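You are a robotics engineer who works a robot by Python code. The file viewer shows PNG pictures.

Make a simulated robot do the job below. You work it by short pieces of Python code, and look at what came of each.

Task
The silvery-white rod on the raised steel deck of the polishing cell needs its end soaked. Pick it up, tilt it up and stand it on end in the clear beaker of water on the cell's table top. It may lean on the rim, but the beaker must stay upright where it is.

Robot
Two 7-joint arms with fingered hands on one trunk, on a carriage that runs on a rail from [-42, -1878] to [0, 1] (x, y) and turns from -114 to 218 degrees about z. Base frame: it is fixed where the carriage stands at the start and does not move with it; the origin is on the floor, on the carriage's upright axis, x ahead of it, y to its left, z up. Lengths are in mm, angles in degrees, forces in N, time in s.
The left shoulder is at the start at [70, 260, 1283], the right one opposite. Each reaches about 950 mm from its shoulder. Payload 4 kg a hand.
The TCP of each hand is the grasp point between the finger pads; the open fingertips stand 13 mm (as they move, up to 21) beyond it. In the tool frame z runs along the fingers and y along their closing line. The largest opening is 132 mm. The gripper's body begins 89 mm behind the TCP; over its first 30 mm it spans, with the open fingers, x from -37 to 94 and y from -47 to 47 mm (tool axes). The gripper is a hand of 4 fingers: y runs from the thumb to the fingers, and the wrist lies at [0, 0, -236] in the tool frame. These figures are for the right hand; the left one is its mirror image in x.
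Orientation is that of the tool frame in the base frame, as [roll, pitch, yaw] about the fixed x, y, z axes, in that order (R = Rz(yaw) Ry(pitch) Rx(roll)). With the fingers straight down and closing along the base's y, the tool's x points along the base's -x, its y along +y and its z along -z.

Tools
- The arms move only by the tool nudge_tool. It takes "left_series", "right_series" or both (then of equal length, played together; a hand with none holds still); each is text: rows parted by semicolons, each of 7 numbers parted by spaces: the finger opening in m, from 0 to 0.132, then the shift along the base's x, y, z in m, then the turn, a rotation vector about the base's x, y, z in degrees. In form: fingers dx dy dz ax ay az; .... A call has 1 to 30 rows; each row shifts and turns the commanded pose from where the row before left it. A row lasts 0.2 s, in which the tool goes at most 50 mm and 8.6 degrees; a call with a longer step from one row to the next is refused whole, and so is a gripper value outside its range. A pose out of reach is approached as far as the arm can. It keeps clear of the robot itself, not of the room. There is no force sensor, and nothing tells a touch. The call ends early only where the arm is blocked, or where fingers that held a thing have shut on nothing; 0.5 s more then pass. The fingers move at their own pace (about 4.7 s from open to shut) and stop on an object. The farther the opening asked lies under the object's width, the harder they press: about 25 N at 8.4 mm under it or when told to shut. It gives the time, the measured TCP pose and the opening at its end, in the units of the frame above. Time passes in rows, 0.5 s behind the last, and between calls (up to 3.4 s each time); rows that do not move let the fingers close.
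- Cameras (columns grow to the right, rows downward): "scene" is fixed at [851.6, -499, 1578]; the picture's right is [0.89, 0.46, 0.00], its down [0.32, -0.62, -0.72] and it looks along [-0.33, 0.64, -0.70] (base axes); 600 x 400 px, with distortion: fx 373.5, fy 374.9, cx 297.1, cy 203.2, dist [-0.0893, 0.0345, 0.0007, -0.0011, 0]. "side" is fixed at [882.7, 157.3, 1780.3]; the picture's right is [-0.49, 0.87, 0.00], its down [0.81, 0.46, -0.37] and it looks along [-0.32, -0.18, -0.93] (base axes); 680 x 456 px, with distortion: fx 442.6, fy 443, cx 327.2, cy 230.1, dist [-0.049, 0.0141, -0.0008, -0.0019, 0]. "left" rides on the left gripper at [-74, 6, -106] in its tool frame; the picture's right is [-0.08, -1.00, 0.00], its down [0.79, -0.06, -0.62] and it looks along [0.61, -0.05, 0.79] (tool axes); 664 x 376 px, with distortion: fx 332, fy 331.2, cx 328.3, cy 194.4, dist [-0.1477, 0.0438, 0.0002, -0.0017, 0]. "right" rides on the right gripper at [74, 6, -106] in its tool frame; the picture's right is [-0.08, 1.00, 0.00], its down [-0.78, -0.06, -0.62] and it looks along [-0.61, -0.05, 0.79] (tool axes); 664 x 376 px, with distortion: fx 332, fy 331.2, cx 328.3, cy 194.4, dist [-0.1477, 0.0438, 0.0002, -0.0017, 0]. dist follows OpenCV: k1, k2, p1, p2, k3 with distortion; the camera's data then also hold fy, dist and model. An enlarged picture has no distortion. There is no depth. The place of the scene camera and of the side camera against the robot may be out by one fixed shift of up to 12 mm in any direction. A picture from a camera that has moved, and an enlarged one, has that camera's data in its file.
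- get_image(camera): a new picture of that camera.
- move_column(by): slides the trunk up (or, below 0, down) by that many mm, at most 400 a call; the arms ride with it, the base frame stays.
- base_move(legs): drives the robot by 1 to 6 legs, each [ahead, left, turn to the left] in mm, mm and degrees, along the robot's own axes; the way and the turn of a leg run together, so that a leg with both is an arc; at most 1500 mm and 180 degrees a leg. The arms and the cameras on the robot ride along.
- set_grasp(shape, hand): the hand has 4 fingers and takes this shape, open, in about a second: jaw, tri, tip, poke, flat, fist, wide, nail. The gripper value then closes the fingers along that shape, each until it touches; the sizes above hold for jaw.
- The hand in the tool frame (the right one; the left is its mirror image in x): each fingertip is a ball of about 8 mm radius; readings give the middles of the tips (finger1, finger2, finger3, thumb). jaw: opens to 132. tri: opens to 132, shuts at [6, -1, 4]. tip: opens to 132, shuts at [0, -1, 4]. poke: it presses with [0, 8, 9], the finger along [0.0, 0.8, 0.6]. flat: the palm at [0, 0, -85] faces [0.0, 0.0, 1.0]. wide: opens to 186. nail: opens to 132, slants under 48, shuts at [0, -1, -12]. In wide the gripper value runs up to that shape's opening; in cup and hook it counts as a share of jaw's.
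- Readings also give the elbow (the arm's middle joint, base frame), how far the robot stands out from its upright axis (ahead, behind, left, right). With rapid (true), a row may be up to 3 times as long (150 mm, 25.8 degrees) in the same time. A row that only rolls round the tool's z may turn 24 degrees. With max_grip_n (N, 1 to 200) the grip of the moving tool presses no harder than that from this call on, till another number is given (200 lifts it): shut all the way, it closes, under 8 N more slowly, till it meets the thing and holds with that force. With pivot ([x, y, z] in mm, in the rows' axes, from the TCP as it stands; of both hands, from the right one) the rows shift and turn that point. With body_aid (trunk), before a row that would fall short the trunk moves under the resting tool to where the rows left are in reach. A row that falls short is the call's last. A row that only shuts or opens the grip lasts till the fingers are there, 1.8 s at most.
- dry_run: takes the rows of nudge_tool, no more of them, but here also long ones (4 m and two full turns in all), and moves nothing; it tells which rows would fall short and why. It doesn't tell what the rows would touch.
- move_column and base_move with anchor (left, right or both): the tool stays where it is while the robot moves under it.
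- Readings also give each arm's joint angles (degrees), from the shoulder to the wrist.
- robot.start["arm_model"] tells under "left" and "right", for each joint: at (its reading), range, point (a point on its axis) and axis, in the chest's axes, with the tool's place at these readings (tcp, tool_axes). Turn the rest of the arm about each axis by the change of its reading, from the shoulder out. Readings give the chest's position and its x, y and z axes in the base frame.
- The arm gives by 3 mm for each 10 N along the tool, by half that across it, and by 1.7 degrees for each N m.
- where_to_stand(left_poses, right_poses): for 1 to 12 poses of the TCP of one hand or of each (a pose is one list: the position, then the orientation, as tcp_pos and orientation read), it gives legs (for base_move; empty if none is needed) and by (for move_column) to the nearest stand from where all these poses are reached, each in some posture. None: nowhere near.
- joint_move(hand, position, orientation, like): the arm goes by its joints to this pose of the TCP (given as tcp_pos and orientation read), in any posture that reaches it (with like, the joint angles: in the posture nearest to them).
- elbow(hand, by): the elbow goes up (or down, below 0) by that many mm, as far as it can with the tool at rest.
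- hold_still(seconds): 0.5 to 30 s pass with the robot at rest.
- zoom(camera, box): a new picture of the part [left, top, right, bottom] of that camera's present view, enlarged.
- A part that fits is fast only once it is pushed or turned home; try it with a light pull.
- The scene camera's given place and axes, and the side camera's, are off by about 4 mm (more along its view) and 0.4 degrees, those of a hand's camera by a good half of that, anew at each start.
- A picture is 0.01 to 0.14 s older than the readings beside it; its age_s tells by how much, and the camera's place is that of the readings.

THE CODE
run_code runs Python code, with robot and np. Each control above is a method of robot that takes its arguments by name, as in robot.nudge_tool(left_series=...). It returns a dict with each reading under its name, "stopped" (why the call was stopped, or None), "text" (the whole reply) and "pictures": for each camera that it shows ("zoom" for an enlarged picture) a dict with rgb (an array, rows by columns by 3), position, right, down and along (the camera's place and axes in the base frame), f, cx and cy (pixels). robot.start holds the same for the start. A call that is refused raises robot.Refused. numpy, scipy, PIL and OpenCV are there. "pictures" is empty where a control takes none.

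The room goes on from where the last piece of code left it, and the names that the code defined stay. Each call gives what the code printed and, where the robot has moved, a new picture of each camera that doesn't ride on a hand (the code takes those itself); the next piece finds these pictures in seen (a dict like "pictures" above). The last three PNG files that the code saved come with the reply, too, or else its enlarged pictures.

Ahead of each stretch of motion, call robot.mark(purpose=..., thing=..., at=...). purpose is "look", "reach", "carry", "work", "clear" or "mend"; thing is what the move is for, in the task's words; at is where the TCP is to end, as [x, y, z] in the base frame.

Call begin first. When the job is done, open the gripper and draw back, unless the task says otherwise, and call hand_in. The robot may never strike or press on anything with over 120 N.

Request:
begin()

```text
The code runs in /workdir/runs/start0.
time: 0.0
left_tcp_pos: [533.7, 211.6, 1245.0]
left_orientation: [180.0, -0.1, -179.9]
left_width: 132.0
left_shape: jaw
left_fingertips: [[-23.0, 74.6, 5.5], [-0.3, 74.1, 4.9], [22.4, 74.6, 5.3], [-0.2, -75.5, 4.4]]
left_joint angles: [106.4, 39.8, -82.9, 87.6, -77.6, 107.9, -39.4]
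left_elbow: [362.8, 472.1, 1374.5]
right_tcp_pos: [491.2, -160.5, 1244.2]
right_orientation: [-180.0, -0.1, 179.9]
right_width: 132.0
right_shape: jaw
right_fingertips: [[22.1, 73.8, 4.3], [-0.5, 73.4, 5.8], [-23.1, 74.6, 4.8], [0.3, -75.0, 3.8]]
right_joint angles: [112.4, 36.5, -89.9, 95.0, -70.6, 101.5, 150.6]
right_elbow: [363.6, -458.0, 1402.7]
trunk travel left (down, up): [-760.0, 180.0]
robot x, y, heading: [1.3, 0.5, 0.0]
stands out: [638.0, 219.0, 551.0, 2090.0]
chest position: [-0.3, -1.2, 1283.0]
chest axes: [[1.0, 0.0, 0.0], [0.0, 1.0, 0.0], [0.0, 0.0, 1.0]]
at 0 s; pictures: scene, side
```

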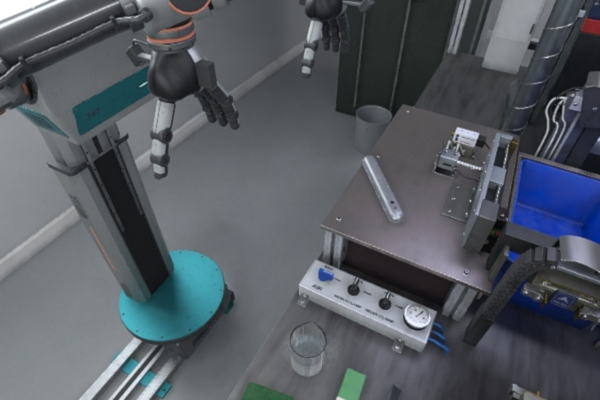

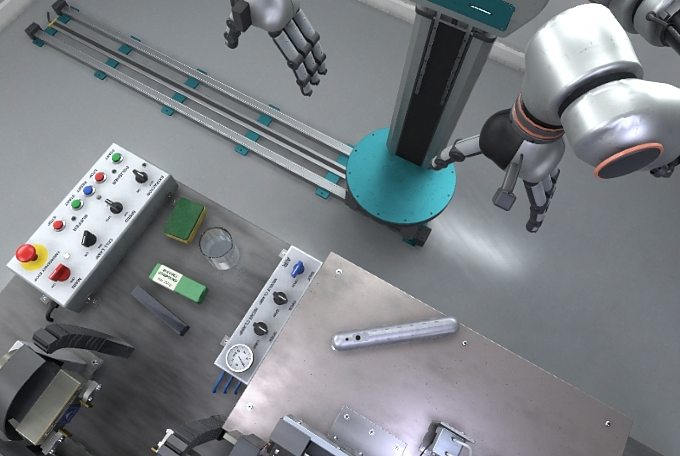

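```python
import json
from PIL import Image
print(robot.start.keys())
print(robot.start['arm_model'])
for k,v in robot.start['pictures'].items():
    print(k,{a:b for a,b in v.items() if a!='rgb'})
Z={}
Z['s_rod']=robot.zoom(camera='scene',box=[330,140,450,240])['pictures']['zoom']
Z['d_rod']=robot.zoom(camera='side',box=[320,280,470,380])['pictures']['zoom']
Z['s_bk']=robot.zoom(camera='scene',box=[260,305,365,385])['pictures']['zoom']
Z['d_bk']=robot.zoom(camera='side',box=[165,210,280,286])['pictures']['zoom']
for k,v in Z.items():
    print(k,v['rgb'].shape,{a:b for a,b in v.items() if a!='rgb'})
    Image.fromarray(v['rgb']).save(k+'.png')
```

```text
dict_keys(['stopped', 'text', 'time', 'left_tcp_pos', 'left_orientation', 'left_width', 'left_shape', 'left_fingertips', 'left_joint angles', 'left_elbow', 'right_tcp_pos', 'right_orientation', 'right_width', 'right_shape', 'right_fingertips', 'right_joint angles', 'right_elbow', 'trunk travel left (down, up)', 'robot x, y, heading', 'stands out', 'chest position', 'chest axes', 'pictures', 'arm_model'])
{'left': {'at': [106.36, 39.84, -82.86, 87.65, -77.64, 107.86, -39.37], 'range': [[-66.0, 170.0], [-23.0, 147.0], [-147.0, 147.0], [2.0, 144.0], [-164.0, 164.0], [-115.0, 115.0], [-172.0, 172.0]], 'point': [[70.0, 187.9, 0.0], [70.0, 261.0, 0.0], [152.4, 332.6, 24.2], [362.5, 475.8, 90.0], [448.8, 419.2, 128.8], [534.6, 212.9, 197.8], [534.6, 212.9, 142.8]], 'axis': [[0.0, -1.0, 0.0], [-0.2817, 0.0, 0.9595], [-0.7367, -0.6406, -0.2163], [0.3559, -0.0954, -0.9296], [-0.6047, 0.735, -0.3069], [0.7722, 0.6354, 0.0001], [-0.0003, 0.0001, 1.0]], 'slides': [False, False, False, False, False, False, False], 'tcp': [534.7, 212.9, -38.6], 'tool_axes': [[-1.0, -0.0013, -0.0003], [-0.0013, 1.0, -0.0001], [0.0003, -0.0001, -1.0]]},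 'right': {'at': [112.44, 36.45, -89.92, 95.04, -70.59, 101.55, 150.63], 'range': [[-66.0, 170.0], [-23.0, 147.0], [-147.0, 147.0], [2.0, 144.0], [-164.0, 164.0], [-115.0, 115.0], [-172.0, 172.0]], 'point': [[70.0, -188.0, 0.0], [70.0, -261.1, 0.0], [153.1, -327.5, 34.3], [364.2, -457.2, 121.5], [439.8, -383.3, 152.9], [491.5, -159.8, 197.9], [491.5, -159.8, 142.9]], 'axis': [[0.0, -1.0, 0.0], [0.3816, 0.0, -0.9243], [0.7435, -0.5942, 0.307], [-0.3824, -0.0011, 0.924], [0.4813, 0.8534, 0.2002], [-0.871, 0.4913, -0.0002], [0.0002, 0.0, -1.0]], 'slides': [False, False, False, False, False, False, False], 'tcp': [491.6, -159.8, -38.5], 'tool_axes': [[-1.0, 0.001, -0.0002], [0.001, 1.0, 0.0], [0.0002, 0.0, -1.0]]}}
scene {'position': array([ 851.6, -499. , 1578. ]), 'right': array([0.8875, 0.4608, 0.    ]), 'down': array([ 0.3216, -0.6194, -0.7162]), 'along': array([-0.33  ,  0.6356, -0.6979]), 'f': 373.5, 'cx': 297.1, 'cy': 203.2, 'fy': 374.9, 'dist': array([-0.0893,  0.0345,  0.0007, -0.0011,  0.    ]), 'model': 'radial', 'age_s': 0.046}
right {'position': array([ 416.5, -154.4, 1349.5]), 'right': array([0.0788, 0.9969, 0.001 ]), 'down': array([ 0.7854, -0.0627,  0.6158]), 'along': array([ 0.614 , -0.0478, -0.7879]), 'f': 332.0, 'cx': 328.3, 'cy': 194.4, 'fy': 331.2, 'dist': array([-0.1477,  0.0438,  0.0002, -0.0017,  0.    ]), 'model': 'radial', 'age_s': 0.027}
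left {'position': array([ 609.3,  217.8, 1349.9]), 'right': array([ 0.0792, -0.9969,  0.    ]), 'down': array([-0.7851, -0.0624,  0.6163]), 'along': array([-0.6144, -0.0488, -0.7875]), 'f': 332.0, 'cx': 328.3, 'cy': 194.4, 'fy': 331.2, 'dist': array([-0.1477,  0.0438,  0.0002, -0.0017,  0.    ]), 'model': 'radial', 'age_s': 0.031}
side {'position': array([ 882.7,  157.3, 1780.3]), 'right': array([-0.4903,  0.8716,  0.    ]), 'down': array([ 0.8104,  0.4559, -0.3681]), 'along': array([-0.3208, -0.1805, -0.9298]), 'f': 442.6, 'cx': 327.2, 'cy': 230.1, 'fy': 443.0, 'dist': array([-0.049 ,  0.0141, -0.0008, -0.0019,  0.    ]), 'model': 'radial', 'age_s': 0.036}
s_rod (396, 600, 3) {'position': array([ 851.6, -499. , 1578. ]), 'right': array([0.8875, 0.4608, 0.    ]), 'down': array([ 0.3216, -0.6194, -0.7162]), 'along': array([-0.33  ,  0.6356, -0.6979]), 'f': 1458.1, 'cx': -68.6, 'cy': 250.3, 'age_s': 0.046}
d_rod (455, 680, 3) {'position': array([ 882.7,  157.3, 1780.3]), 'right': array([-0.4903,  0.8716,  0.    ]), 'down': array([ 0.8104,  0.4559, -0.3681]), 'along': array([-0.3208, -0.1805, -0.9298]), 'f': 1980.7, 'cx': 32.2, 'cy': -223.5, 'age_s': 0.036}
s_bk (396, 600, 3) {'position': array([ 851.6, -499. , 1578. ]), 'right': array([0.8875, 0.4608, 0.    ]), 'down': array([ 0.3216, -0.6194, -0.7162]), 'along': array([-0.33  ,  0.6356, -0.6979]), 'f': 1780.5, 'cx': 224.1, 'cy': -486.6, 'age_s': 0.046}
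d_bk (455, 680, 3) {'position': array([ 882.7,  157.3, 1780.3]), 'right': array([-0.4903,  0.8716,  0.    ]), 'down': array([ 0.8104,  0.4559, -0.3681]), 'along': array([-0.3208, -0.1805, -0.9298]), 'f': 2597.8, 'cx': 957.1, 'cy': 121.5, 'age_s': 0.036}
at 0 s; pictures: d_rod.png, s_bk.png, d_bk.png
```

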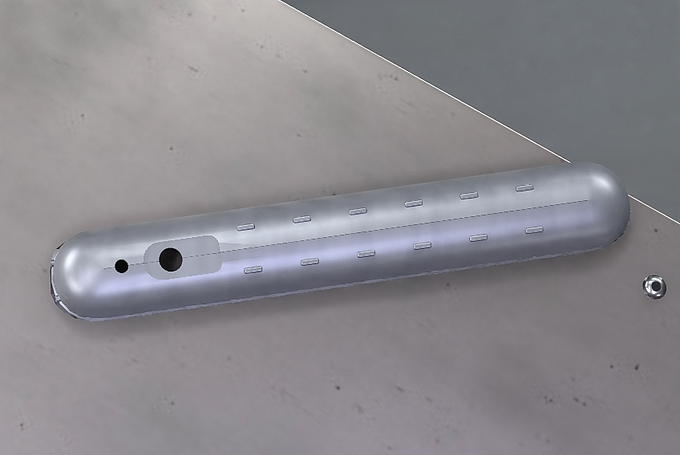

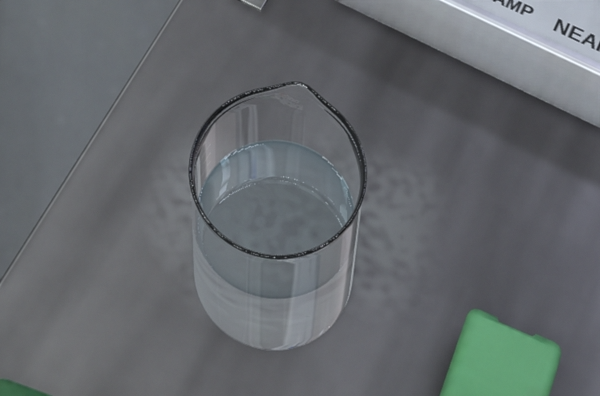

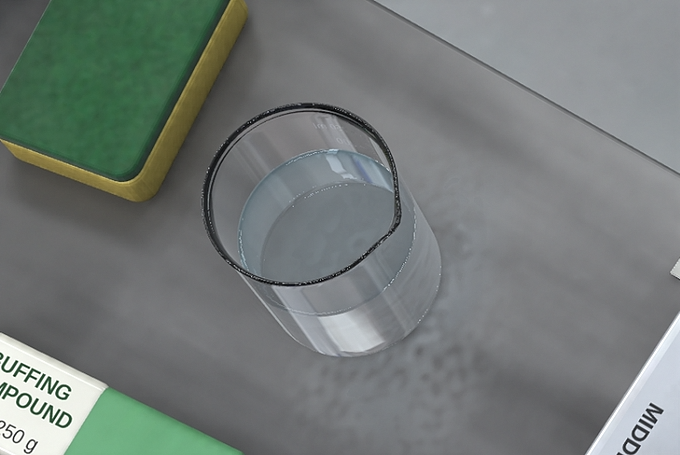

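View /workdir/runs/start0/s_rod.png

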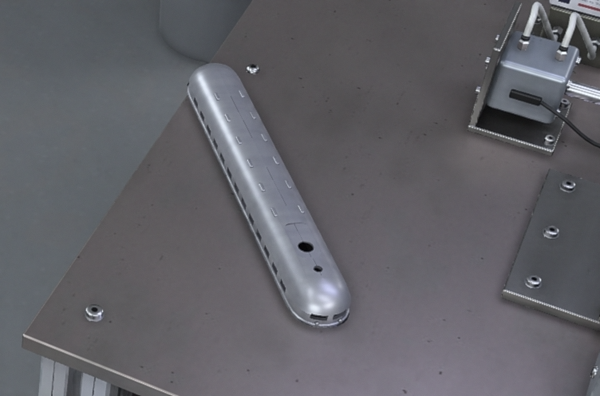

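```python
for k in ['left','right']:
    Image.fromarray(robot.start['pictures'][k]['rgb']).resize((1328,752),Image.LANCZOS).save(k+'0.png')
Image.fromarray(robot.start['pictures']['scene']['rgb']).resize((1500,1000),Image.LANCZOS).save('scene0.png')
```

```text
at 0 s; pictures: left0.png, right0.png, scene0.png
```

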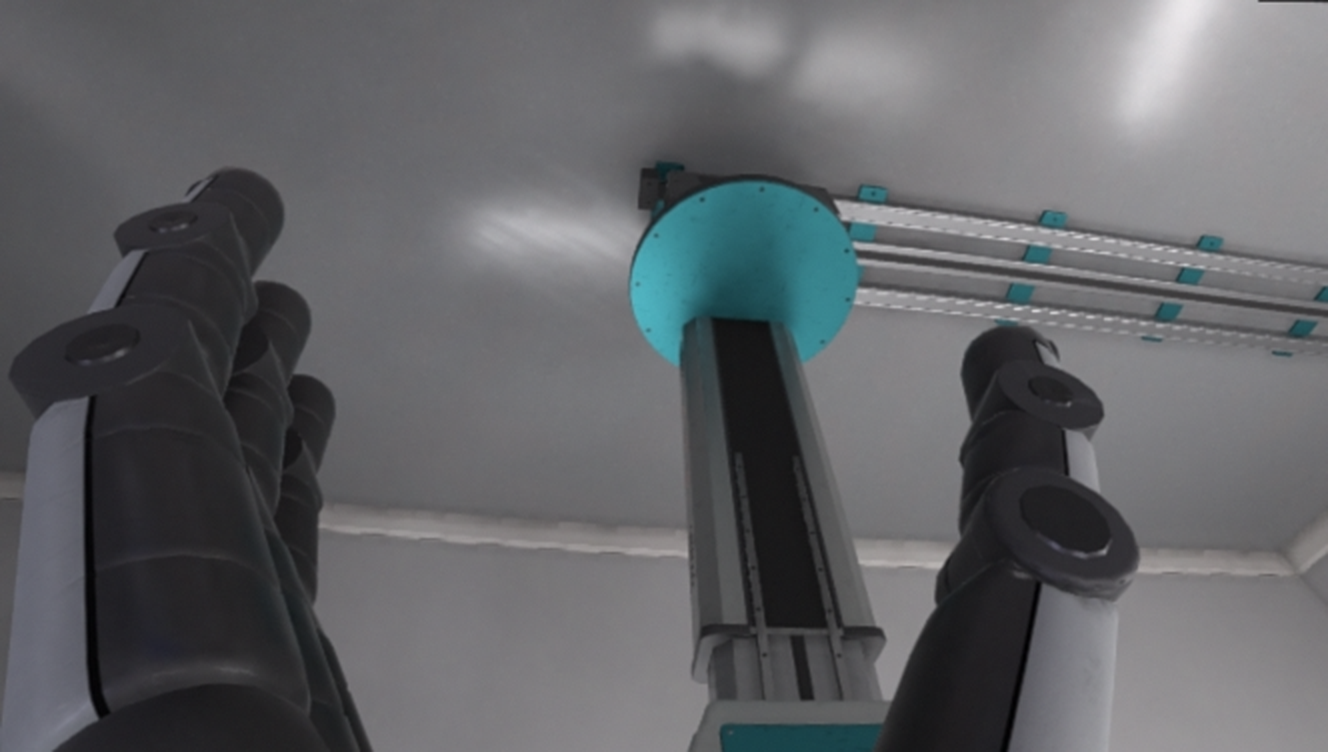

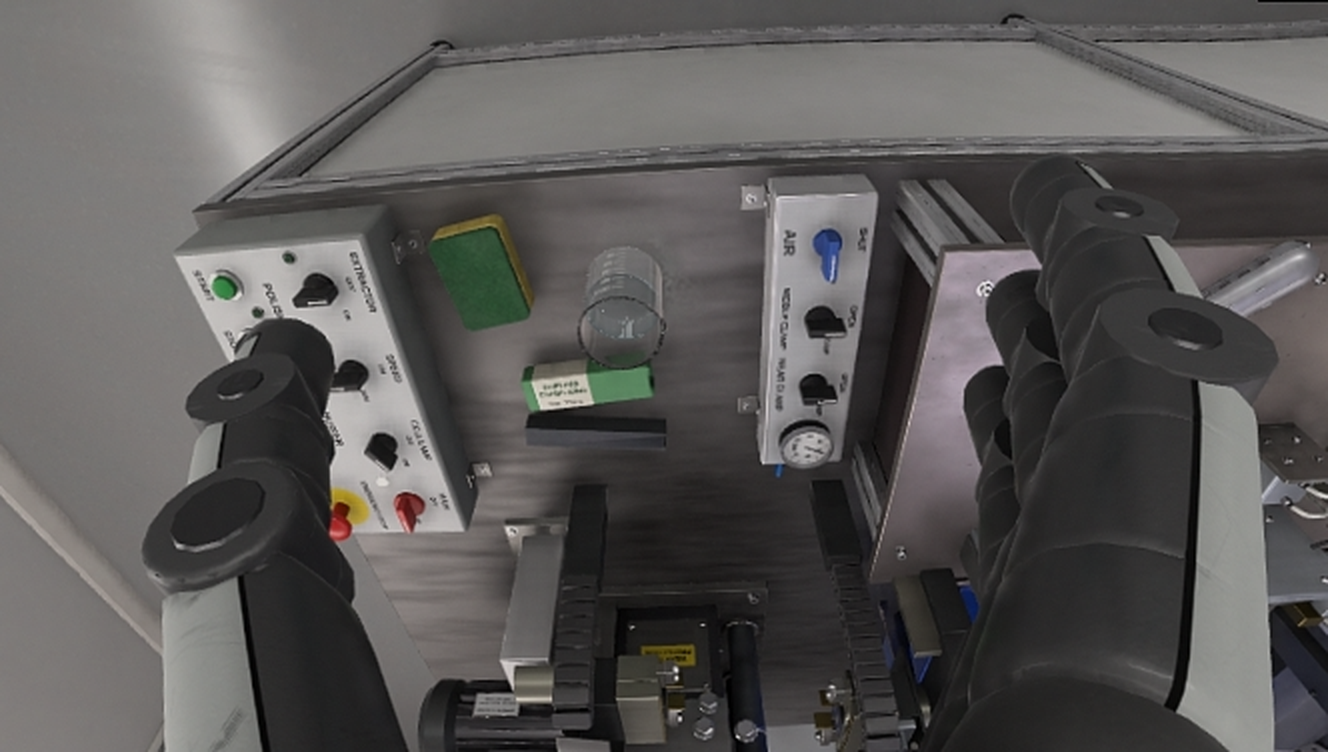

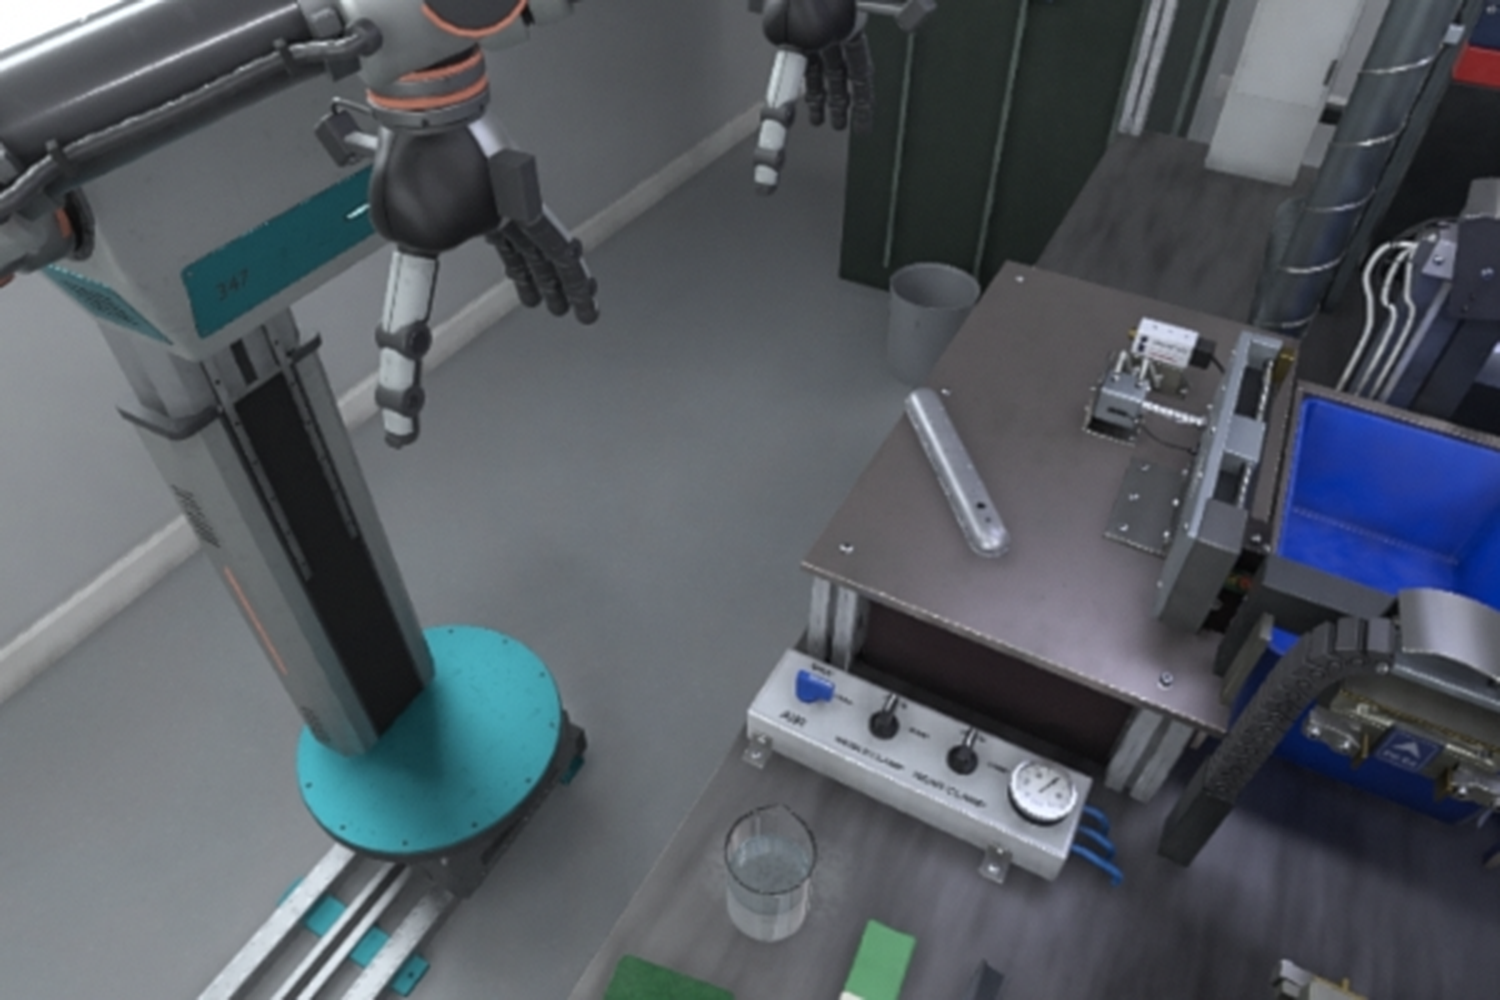

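```python
import cv2
from scipy.spatial.transform import Rotation as Rot
from scipy.optimize import least_squares
def axes(c):
    M=np.array([c['right'],c['down'],c['along']],float).T
    U,_,Vt=np.linalg.svd(M); return U@Vt
def ray(c,uv):
    K=np.array([[c['f'],0,c['cx']],[0,c.get('fy',c['f']),c['cy']],[0,0,1.]])
    if 'dist' in c and c['dist'] is not None:
        p=cv2.undistortPointsIter(np.array([[uv]],float),K,np.array(c['dist'],float),None,None,(3,100,1e-9))[0,0]
    else: p=[(uv[0]-c['cx'])/K[0,0],(uv[1]-c['cy'])/K[1,1]]
    d=axes(c)@np.array([p[0],p[1],1.]); return np.array(c['position'],float),d/np.linalg.norm(d)
def proj(c,P):
    P=np.atleast_2d(np.array(P,float)); Q=(P-c['position'])@axes(c)
    K=np.array([[c['f'],0,c['cx']],[0,c.get('fy',c['f']),c['cy']],[0,0,1.]])
    d=np.array(c['dist'],float) if 'dist' in c else np.zeros(5)
    return cv2.projectPoints(Q,np.zeros(3),np.zeros(3),K,d)[0][:,0]
def tri(*obs):
    A=np.zeros((3,3));b=np.zeros(3);R=[ray(*o) for o in obs]
    for o,d in R:
        M=np.eye(3)-np.outer(d,d);A+=M;b+=M@o
    P=np.linalg.solve(A,b)
    return P.round(1),[round(float(np.linalg.norm(np.cross(P-o,d))),1) for o,d in R]
def onz(c,uv,z):
    o,d=ray(c,uv);return o+d*(z-o[2])/d[2]
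print('big hole',tri((Z['s_rod'],(305.5,246.5)),(Z['d_rod'],(170.5,259.5))))
print('small hole',tri((Z['s_rod'],(317.5,268.5)),(Z['d_rod'],(121.5,266.5))))
print('screw',tri((Z['s_rod'],(252.5,68)),(Z['d_rod'],(655,286))))
print('last tab a',tri((Z['s_rod'],(219,98)),(Z['d_rod'],(524.5,187.5))))
print('last tab b',tri((Z['s_rod'],(243,94)),(Z['d_rod'],(534,230))))
print('first tab a',tri((Z['s_rod'],(274,212)),(Z['d_rod'],(246,227))))
print('first tab b',tri((Z['s_rod'],(301,208)),(Z['d_rod'],(253,270))))
print('spout',tri((Z['s_bk'],(300,83)),(Z['d_bk'],(398,224))))
S=robot.start['pictures']
print('deck corner',tri((S['scene'],(803/2.5,564/2.5)),(S['side'],(331,252)),(S['right'],(943/2,250/2))))
Z['r_bk']=robot.zoom(camera='right',box=[255,112,375,195])['pictures']['zoom']
Z['r_dk']=robot.zoom(camera='right',box=[440,90,664,200])['pictures']['zoom']
Z['s_rod2']=robot.zoom(camera='scene',box=[365,180,435,228])['pictures']['zoom']
for k in ['r_bk','r_dk','s_rod2']:
    v=Z[k];print(k,v['rgb'].shape,{a:b for a,b in v.items() if a!='rgb'})
    Image.fromarray(v['rgb']).save(k+'.png')
```

```text
big hole (array([761. , 150.6, 979.7]), [1.9, 1.9])
small hole (array([772.9, 135. , 980.6]), [1.8, 1.8])
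screw (array([672.4, 325.5, 962.7]), [2.3, 2.3])
last tab a (array([667.5, 261.3, 980. ]), [3.0, 3.0])
last tab b (array([680.8, 271.3, 980.8]), [2.6, 2.6])
first tab a (array([735.1, 170.9, 979.9]), [2.0, 2.0])
first tab b (array([748.8, 181. , 980.7]), [1.9, 1.9])
spout (array([ 713.5, -167.1,  905. ]), [0.7, 0.7])
deck corner (array([632.1,  28.7, 947.1]), [7.4, 3.6, 6.1])
r_bk (377, 664, 3) {'position': array([ 416.5, -154.4, 1349.5]), 'right': array([0.0788, 0.9969, 0.001 ]), 'down': array([ 0.7854, -0.0627,  0.6158]), 'along': array([ 0.614 , -0.0478, -0.7879]), 'f': 1481.1, 'cx': 392.3, 'cy': 374.0, 'age_s': 0.027}
r_dk (377, 664, 3) {'position': array([ 416.5, -154.4, 1349.5]), 'right': array([0.0788, 0.9969, 0.001 ]), 'down': array([ 0.7854, -0.0627,  0.6158]), 'along': array([ 0.614 , -0.0478, -0.7879]), 'f': 811.7, 'cx': -278.3, 'cy': 327.1, 'age_s': 0.027}
s_rod2 (396, 600, 3) {'position': array([ 851.6, -499. , 1578. ]), 'right': array([0.8875, 0.4608, 0.    ]), 'down': array([ 0.3216, -0.6194, -0.7162]), 'along': array([-0.33  ,  0.6356, -0.6979]), 'f': 3053.1, 'cx': -550.2, 'cy': 191.3, 'age_s': 0.046}
at 0 s; pictures: r_bk.png, r_dk.png, s_rod2.png
```

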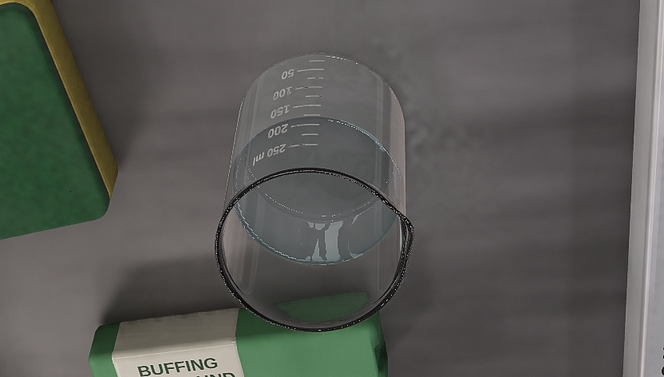

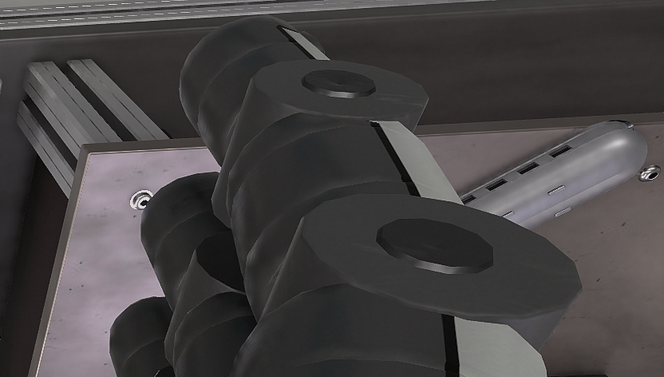

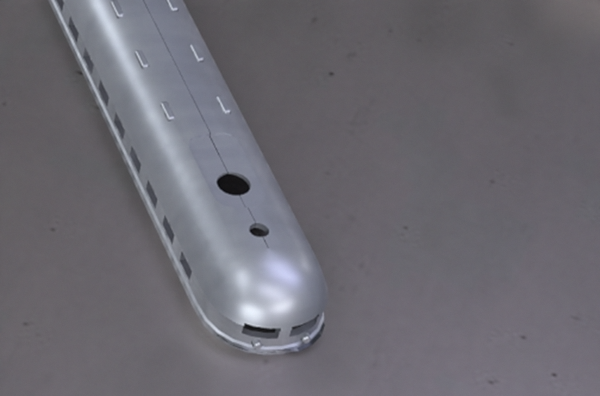

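```python
from PIL import ImageDraw
def zm(cam,u,v,h=30):
    W,H={'scene':(600,400),'side':(680,456),'right':(664,376),'left':(664,376)}[cam]
    w=h*W/H
    l=max(0,min(u-w,W-2*w));t=max(0,min(v-h,H-2*h))
    return robot.zoom(camera=cam,box=[int(l),int(t),int(l+2*w),int(t+2*h)])['pictures']['zoom']
feat={'A':dict(scene=(338,219),side=(338,272),right=(493,145)),
'B':dict(scene=(378,157),side=(464,343),right=(661,139)),
'C':dict(scene=(466,272),side=(250,407),right=(450,276)),
'D':dict(scene=(407,112),side=(609,423)),
'E':dict(scene=(303,302),side=(283,254),right=(376,99)),
'F':dict(scene=(397,348),side=(221,342),right=(373,202))}
FZ={}
sheet=Image.new('RGB',(6*240,3*240))
for i,(n,d) in enumerate(feat.items()):
    for j,cam in enumerate(['scene','side','right']):
        if cam not in d: continue
        z=zm(cam,*d[cam],h=36)
        o,r=ray(S[cam],d[cam]); uv=proj(z,o+r*700)[0].round().astype(int)
        FZ[n,cam]=(z,uv)
        im=Image.fromarray(z['rgb']).crop((uv[0]-40,uv[1]-40,uv[0]+40,uv[1]+40)).resize((240,240),Image.BICUBIC)
        dr=ImageDraw.Draw(im);dr.text((3,3),n+cam,fill='yellow')
        sheet.paste(im,(i*240,j*240))
sheet.save('sheet.png')
Z['s_rh']=robot.zoom(camera='scene',box=[110,70,280,190])['pictures']['zoom']
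Z['d_rh']=robot.zoom(camera='side',box=[200,0,350,100])['pictures']['zoom']
Z['d_lh']=robot.zoom(camera='side',box=[410,130,580,243])['pictures']['zoom']
Z['s_lh']=robot.zoom(camera='scene',box=[260,0,390,87])['pictures']['zoom']
def Rof(o): return Rot.from_euler('xyz',o,degrees=True).as_matrix()
def tips(r,h): return np.array(r[h+'_tcp_pos'])+np.array(r[h+'_fingertips'])@Rof(r[h+'_orientation']).T
sh=Image.new('RGB',(1360,910))
for i,(k,h) in enumerate([('s_rh','right'),('d_rh','right'),('s_lh','left'),('d_lh','left')]):
    im=Image.fromarray(Z[k]['rgb']);dr=ImageDraw.Draw(im)
    for P in tips(robot.start,h):
        u,v=proj(Z[k],P)[0];rr=8*Z[k]['f']/((P-Z[k]['position'])@Z[k]['along'])
        dr.ellipse((u-rr,v-rr,u+rr,v+rr),outline='red')
    sh.paste(im,((i%2)*680,(i//2)*455))
sh.save('tips.png')
```

```text
at 0 s; pictures: sheet.png, tips.png
```

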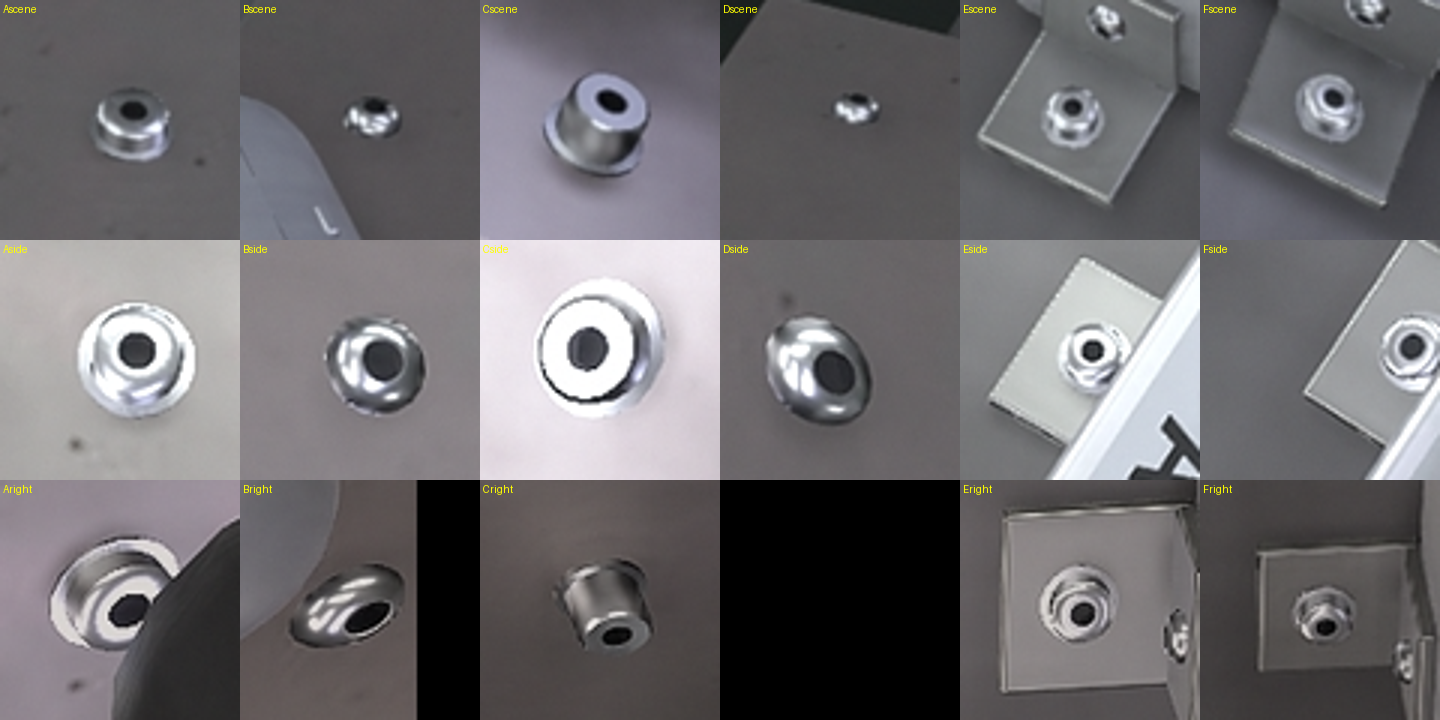

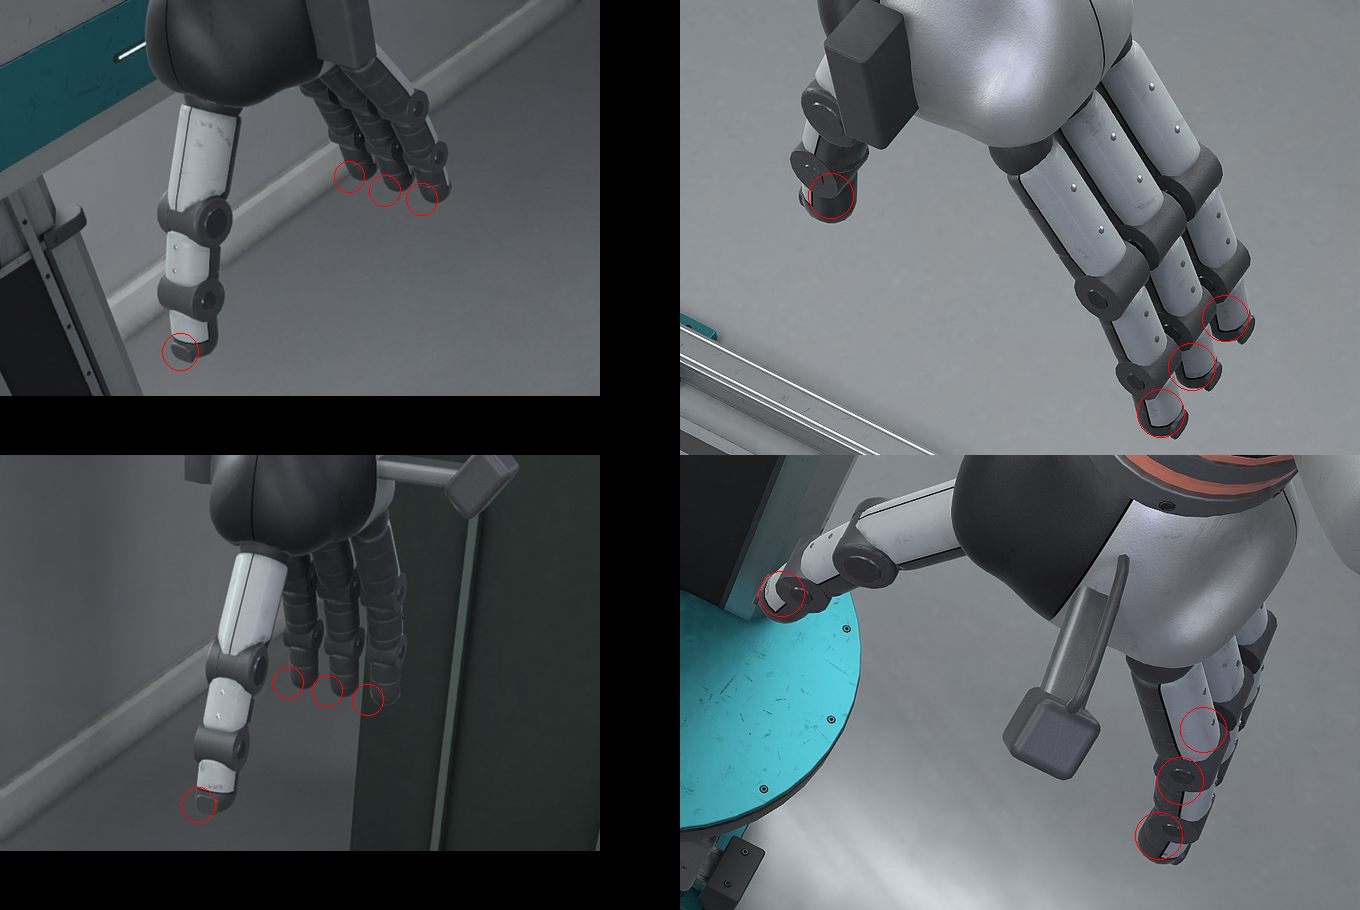

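```python
px={('A','scene'):(132,110),('B','scene'):(375-240,105),('C','scene'):(612-480,100),('D','scene'):(858-720,99),('E','scene'):(1072-960,107),('F','scene'):(1334-1200,98),
('A','side'):(136,110),('B','side'):(382-240,120),('C','side'):(587-480,109),('D','side'):(834-720,132),('E','side'):(1092-960,110),('F','side'):(1411-1200,107),
('A','right'):(129,130),('B','right'):(366-240,138),('C','right'):(617-480,155),('E','right'):(1082-960,134),('F','right'):(1326-1200,147)}
OBS=[]  # name, cam id, picture, uv, sigma(mm at target)
for (n,cam),p in px.items():
    z,uv=FZ[n,cam]; OBS.append((n,cam,z,uv-40+(np.array(p)+.5)/3-.5,0.3))
for n,a,b in [('bh',(305.5,246.5),(170.5,259.5)),('sh',(317.5,268.5),(121.5,266.5)),('t6a',(219,98),(524.5,187.5)),('t6b',(243,94),(534,230)),('t1a',(274,212),(246,227)),('t1b',(301,208),(253,270))]:
    OBS+= [(n,'scene',Z['s_rod'],a,.6),(n,'side',Z['d_rod'],b,.5)]
OBS+=[('t6a','right',Z['r_dk'],(556,190),.8),('t6b','right',Z['r_dk'],(562,211),.8)]
OBS+=[('sp','scene',Z['s_bk'],(300,83),1.2),('sp','side',Z['d_bk'],(398,224),1.2),('sp','right',Z['r_bk'],(411,228),1.2)]
KN={}
tr=tips(robot.start,'right');tl=tips(robot.start,'left')
for i in range(4): KN['r%d'%i]=tr[i];KN['l%d'%i]=tl[i]
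for n,uv in zip(['r0','r1','r2','r3'],[(360,162),(397,175),(434,186),(195,339)]): OBS.append((n,'scene',Z['s_rh'],uv,2))
for n,uv in zip(['r0','r1','r2','r3'],[(545,317),(514,366),(481,412),(148,196)]): OBS.append((n,'side',Z['d_rh'],uv,2))
for n,uv in zip(['l2','l1','l0','l3'],[(304,219),(344,227),(384,235),(214,340)]): OBS.append((n,'scene',Z['s_lh'],uv,2))
for n,uv in zip(['l0','l3'],[(483,383),(104,142)]): OBS.append((n,'side',Z['d_lh'],uv,2))
def corr(c,x,local=False):
    c=dict(c);A=axes(c)
    if local:
        c['position']=np.array(c['position'])+A@x[:3];A=A@Rot.from_rotvec(np.radians(x[3:6])).as_matrix()
    else:
        c['position']=np.array(c['position'])+x[:3];A=Rot.from_rotvec(np.radians(x[3:6])).as_matrix()@A
    c['right'],c['down'],c['along']=A.T;return c
def BA():
    global CX,PT
    names=sorted({o[0] for o in OBS}-set(KN))
    x0=np.concatenate([np.zeros(27)]+[tri(*[(o[2],o[3]) for o in OBS if o[0]==n])[0] for n in names])
    def cx(x): return {'scene':x[0:6]+np.r_[x[24:27],0,0,0],'side':x[6:12]+np.r_[x[24:27],0,0,0],'right':x[12:18],'left':x[18:24]}
    def res(x):
        C=cx(x);P=dict(KN);P.update({n:x[27+3*i:30+3*i] for i,n in enumerate(names)})
        r=[x[:27]/np.array([3,3,3,.3,.3,.3]*2+[1.7,1.7,1.7,.2,.2,.2]*2+[6,6,6])]
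        for n,cam,z,uv,s in OBS:
            o,d=ray(corr(z,C[cam],cam in('left','right')),uv);r.append(np.cross(P[n]-o,d)/s)
        return np.concatenate(r)
    sol=least_squares(res,x0);CX=cx(sol.x);PT={n:sol.x[27+3*i:30+3*i] for i,n in enumerate(names)}
    sd=np.sqrt(np.diag(np.linalg.inv(sol.jac.T@sol.jac)))
    print('cost',sol.cost);print({k:v.round(2) for k,v in CX.items()})
    for i,n in enumerate(names):print(n,PT[n].round(1),sd[27+3*i:30+3*i].round(1))
    print([(o[0],o[1],round(float(np.linalg.norm(r)*o[4]),1)) for o,r in zip(OBS,sol.fun[27:].reshape(-1,3))])
BA()
def cc(c,cam): return corr(c,CX[cam],cam in('left','right'))
rim={('s_bk','scene'):[(191,170),(200,137),(225,106),(260,90),(365,175),(358,207),(335,237),(285,257),(245,250),(210,225),(352,133)],
('d_bk','side'):[(206,200),(217,160),(250,123),(305,105),(345,113),(378,140),(215,240),(245,272),(290,284),(335,274)],
('r_bk','right'):[(218,250),(230,208),(265,180),(312,170),(360,182),(228,285),(260,315),(310,329),(360,318),(392,290)]}
def rres(x):
    return np.array([np.linalg.norm(onz(cc(Z[k],cam),uv,x[2])[:2]-x[:2])-x[3] for (k,cam),L in rim.items() for uv in L])
s=least_squares(rres,[710,-200,900,35]);print('rim',s.x.round(1),s.fun.round(1));RIM=s.x
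```

```text
cost 13.553775408088304
{'scene': array([-0.62, -5.62, -4.63, -0.  ,  0.15,  0.31]), 'side': array([ 0.25, -2.87, -1.1 ,  0.19,  0.11, -0.07]), 'right': array([ 0.71,  1.3 ,  4.14, -0.21, -0.16,  0.04]), 'left': array([-0.,  0.,  0., -0.,  0., -0.])}
A [660.4  58.8 954.1] [1.1 1.  1.7]
B [666.2 327.9 953.2] [1.2 1.7 1.9]
C [951.1  41.3 958.1] [1.6 1.3 2. ]
D [671.9 608.4 952.4] [1.6 3.1 2.7]
E [645.1 -90.4 806. ] [1.4 1.1 2.3]
F [877.5 -95.3 806. ] [1.7 1.3 2.4]
bh [756.3 150.5 969.5] [1.2 1.3 1.9]
sh [768.4 134.7 970.5] [1.2 1.3 1.9]
sp [ 709.  -170.6  894.4] [1.5 1.3 2.4]
t1a [730.1 171.1 969.5] [1.2 1.3 1.9]
t1b [743.9 181.2 970.3] [1.2 1.4 1.9]
t6a [661.  262.8 969.1] [1.2 1.5 1.9]
t6b [674.5 273.1 969.6] [1.2 1.6 1.9]
[('A', 'scene', 0.1), ('B', 'scene', 0.1), ('C', 'scene', 0.0), ('D', 'scene', 0.1), ('E', 'scene', 0.0), ('F', 'scene', 0.0), ('A', 'side', 0.1), ('B', 'side', 0.2), ('C', 'side', 0.1), ('D', 'side', 0.1), ('E', 'side', 0.0), ('F', 'side', 0.0), ('A', 'right', 0.0), ('B', 'right', 0.1), ('C', 'right', 0.1), ('E', 'right', 0.0), ('F', 'right', 0.1), ('bh', 'scene', 0.0), ('bh', 'side', 0.0), ('sh', 'scene', 0.1), ('sh', 'side', 0.1), ('t6a', 'scene', 1.2), ('t6a', 'side', 0.7), ('t6b', 'scene', 0.7), ('t6b', 'side', 0.3), ('t1a', 'scene', 0.1), ('t1a', 'side', 0.1), ('t1b', 'scene', 0.1), ('t1b', 'side', 0.0), ('t6a', 'right', 0.6), ('t6b', 'right', 0.4), ('sp', 'scene', 0.3), ('sp', 'side', 0.4), ('sp', 'right', 0.5), ('r0', 'scene', 2.4), ('r1', 'scene', 2.3), ('r2', 'scene', 1.2), ('r3', 'scene', 0.5), ('r0', 'side', 0.8), ('r1', 'side', 1.0), ('r2', 'side', 0.7), ('r3', 'side', 0.7), ('l2', 'scene', 0.5), ('l1', 'scene', 0.8), ('l0', 'scene', 0.4), ('l3', 'scene', 0.9), ('l0', 'side', 0.9), ('l3', 'side', 0.6)]
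rim [ 717.  -208.   893.9   34.4] [-0.1 -0.5 -0.1  0.5  0.4  0.3  0.1  0.2  0.   0.2 -0.2 -0.8 -0.6  0.
  0.3  0.1 -0.4 -0.7 -0.2 -0.1 -0.1 -0.1  0.  -0.1  0.3  0.4  0.5  0.6
  0.5 -0.1 -0.6]
at 0 s; pictures: none, as the robot has not moved
```

```python
c=cc(Z['d_rod'],'side')
for n,uv in dict(e1=(50,277),e2=(630,200),s1=(200,211),s2=(210,305),s3=(500,171),s4=(510,263)).items():
    print(n,onz(c,uv,952).round(1),onz(c,uv,958).round(1))
c=cc(Z['s_rod'],'scene')
for n,uv in dict(e1=(330,326),sideA=(283,297),sideB=(190,100),edge=(23,336),edge2=(178,105)).items():
    print(n,onz(c,uv,950).round(1),onz(c,uv,948).round(1))
cs,cd,cr=[cc(S[k],k) for k in('scene','side','right')]
print('gauge',tri((cs,(417,316)),(cd,(239,357)),(cr,(403,223))))
print('blue knob',tri((cs,(326,273)),(cd,(297,268)),(cr,(414,127))))
print('ctl box corner',tri((cd,(160,165)),(cr,(181,117))))
print('start',tri((cd,(117,158)),(cr,(111,143))))
print('estop',tri((cd,(26,254)),(cr,(162,262))))
print('main',tri((cd,(59,273)),(cr,(204,256))))
print('chain foot',tri((cs,(470,342)),(cr,(414,241))), onz(cr,(295,243),800))
print('sponge',[onz(cd,p,828).round() for p in [(179,197),(205,204),(187,239),(164,232)]])
print('compound',[onz(cd,p,830).round() for p in [(158,263),(208,287),(199,301),(149,277)]])
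print('table edge',[onz(cd,p,800).round() for p in [(180,182),(283,243)]])
Image.fromarray(S['side']['rgb']).resize((1360,912),Image.LANCZOS).save('side0.png')
z=robot.zoom(camera='scene',box=[400,200,600,400])['pictures']['zoom'];Image.fromarray(z['rgb']).save('a.png')
z=robot.zoom(camera='scene',box=[345,148,405,188])['pictures']['zoom'];Image.fromarray(z['rgb']).save('b.png')
```

```text
e1 [783.9 110.8 952. ] [784.6 111.1 958. ]
e2 [638.9 305.3 952. ] [640.6 304.2 958. ]
s1 [730.2 151.9 952. ] [731.3 151.9 958. ]
s2 [761.8 172.9 952. ] [762.6 172.7 958. ]
s3 [654.3 253.3 952. ] [656.  252.6 958. ]
s4 [686.7 272.4 952. ] [688.1 271.5 958. ]
e1 [786.  113.7 950. ] [785.8 115.7 948. ]
sideA [754.5 123.7 950. ] [754.2 125.7 948. ]
sideB [639.5 275.2 950. ] [638.8 277.7 948. ]
edge [631.2  23.8 950. ] [630.5  25.5 948. ]
edge2 [634.1 266.2 950. ] [633.4 268.7 948. ]
gauge (array([890.9, -40.3, 858.6]), [1.4, 0.9, 1.0])
blue knob (array([673.6, -33.4, 863.4]), [2.6, 0.4, 2.3])
ctl box corner (array([ 619.9, -417. ,  881.1]), [15.4, 15.4])
start (array([ 651.3, -547.1,  869.6]), [1.8, 1.8])
estop (array([ 939.5, -559.5,  886.3]), [4.7, 4.7])
main (array([ 936.5, -466.8,  878.1]), [0.1, 0.1])
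chain foot (array([1023.9,    5.4,  781.9]), [3.9, 3.9]) [ 990.4328109  -280.41493965  800.        ]
sponge [array([ 652., -377.,  828.]), array([ 637., -311.,  828.]), array([ 730., -297.,  828.]), array([ 742., -353.,  828.])]
compound [array([ 809., -319.,  830.]), array([ 799., -189.,  830.]), array([ 835., -188.,  830.]), array([ 846., -317.,  830.])]
table edge [array([ 611., -415.,  800.]), array([ 622., -107.,  800.])]
at 0 s; pictures: side0.png, a.png, b.png
```

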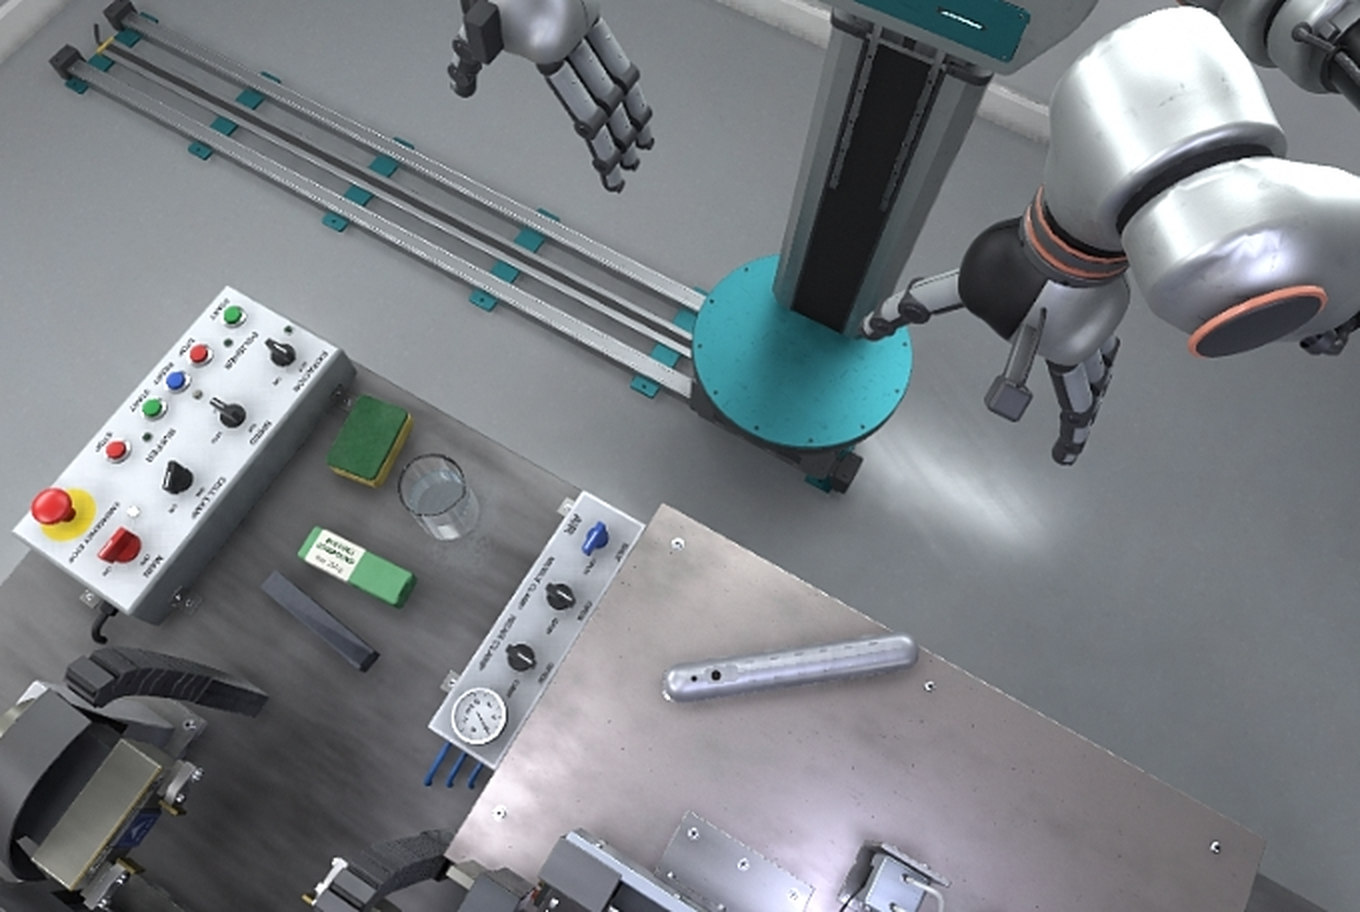

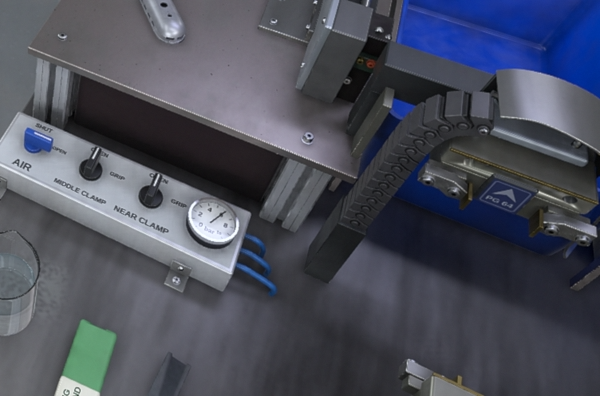

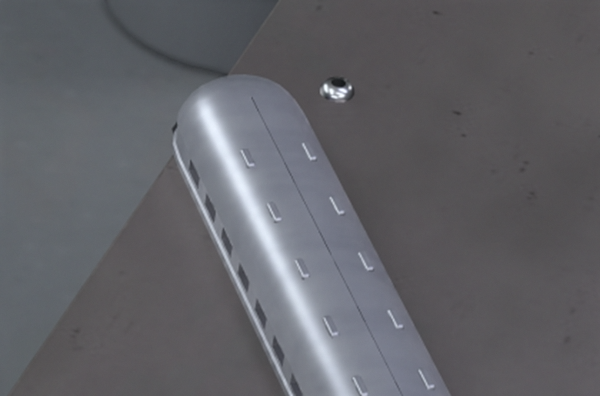

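```python
from scipy.spatial.transform import Slerp
u=np.array([0.598,-0.801,0]);u/=np.linalg.norm(u)
RC=np.array([712.5,208.3,949.5])
def Rtool(yaw,pitch):
    # yaw: heading of the fingers; pitch: 0 = straight down, 90 = level
    d=np.array([np.cos(np.radians(yaw)),np.sin(np.radians(yaw)),0]);p=np.radians(pitch)
    z=d*np.sin(p)+np.array([0,0,-1.])*np.cos(p);x=-d*np.cos(p)+np.array([0,0,-1.])*np.sin(p)
    return np.array([x,np.cross(z,x),z]).T
yaw0=np.degrees(np.arctan2(u[1],u[0]));print(yaw0)
def rows(P0,R0,L):
    out=[]
    for w,P,R in L:
        d=(np.array(P)-P0)/1000;rv=Rot.from_matrix(R@R0.T).as_rotvec(degrees=True)
        out.append('%.4f %.5f %.5f %.5f %.3f %.3f %.3f'%(w/1000,*d,*rv));P0=np.array(P,float);R0=R
    return '; '.join(out)
P0=np.array(robot.start['left_tcp_pos']);R0=Rof(robot.start['left_orientation'])
G=RC+32*u+[0,0,21]
for yw in (-53,-40,-25):
    d=np.array([np.cos(np.radians(yw)),np.sin(np.radians(yw)),0]);B=np.array([717,-208,0.])
    L=[(56,G+[0,0,70],Rtool(yaw0,0)),(56,G,Rtool(yaw0,0)),(37,G+[0,0,60],Rtool(yaw0,0)),(37,B+45*d+[0,0,1070],Rtool(yw,67)),(37,B+25*d+[0,0,952],Rtool(yw,67))]
    r=robot.dry_run(left_series=rows(P0,R0,L));print(yw,r)
```

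```text
-53.25620330594146
-53 {'stopped': None, 'text': 'every row is in reach\nleft fingertips at the last pose, as now bent (base frame): [[800.0, -194.0, 970.0], [795.0, -187.0, 949.0], [789.0, -180.0, 928.0], [674.0, -276.0, 950.0]]', 'every row is in reach': '', 'left fingertips at the last pose, as now bent (base frame)': [[800.0, -194.0, 970.0], [795.0, -187.0, 949.0], [789.0, -180.0, 928.0], [674.0, -276.0, 950.0]], 'pictures': {}}
-40 {'stopped': None, 'text': 'every row is in reach\nleft fingertips at the last pose, as now bent (base frame): [[795.0, -176.0, 970.0], [788.0, -170.0, 949.0], [781.0, -164.0, 928.0], [691.0, -284.0, 950.0]]', 'every row is in reach': '', 'left fingertips at the last pose, as now bent (base frame)': [[795.0, -176.0, 970.0], [788.0, -170.0, 949.0], [781.0, -164.0, 928.0], [691.0, -284.0, 950.0]], 'pictures': {}}
-25 {'stopped': None, 'text': 'every row is in reach\nleft fingertips at the last pose, as now bent (base frame): [[784.0, -157.0, 970.0], [776.0, -153.0, 949.0], [768.0, -150.0, 928.0], [712.0, -289.0, 950.0]]', 'every row is in reach': '', 'left fingertips at the last pose, as now bent (base frame)': [[784.0, -157.0, 970.0], [776.0, -153.0, 949.0], [768.0, -150.0, 928.0], [712.0, -289.0, 950.0]], 'pictures': {}}
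at 0 s; pictures: scene, side
```

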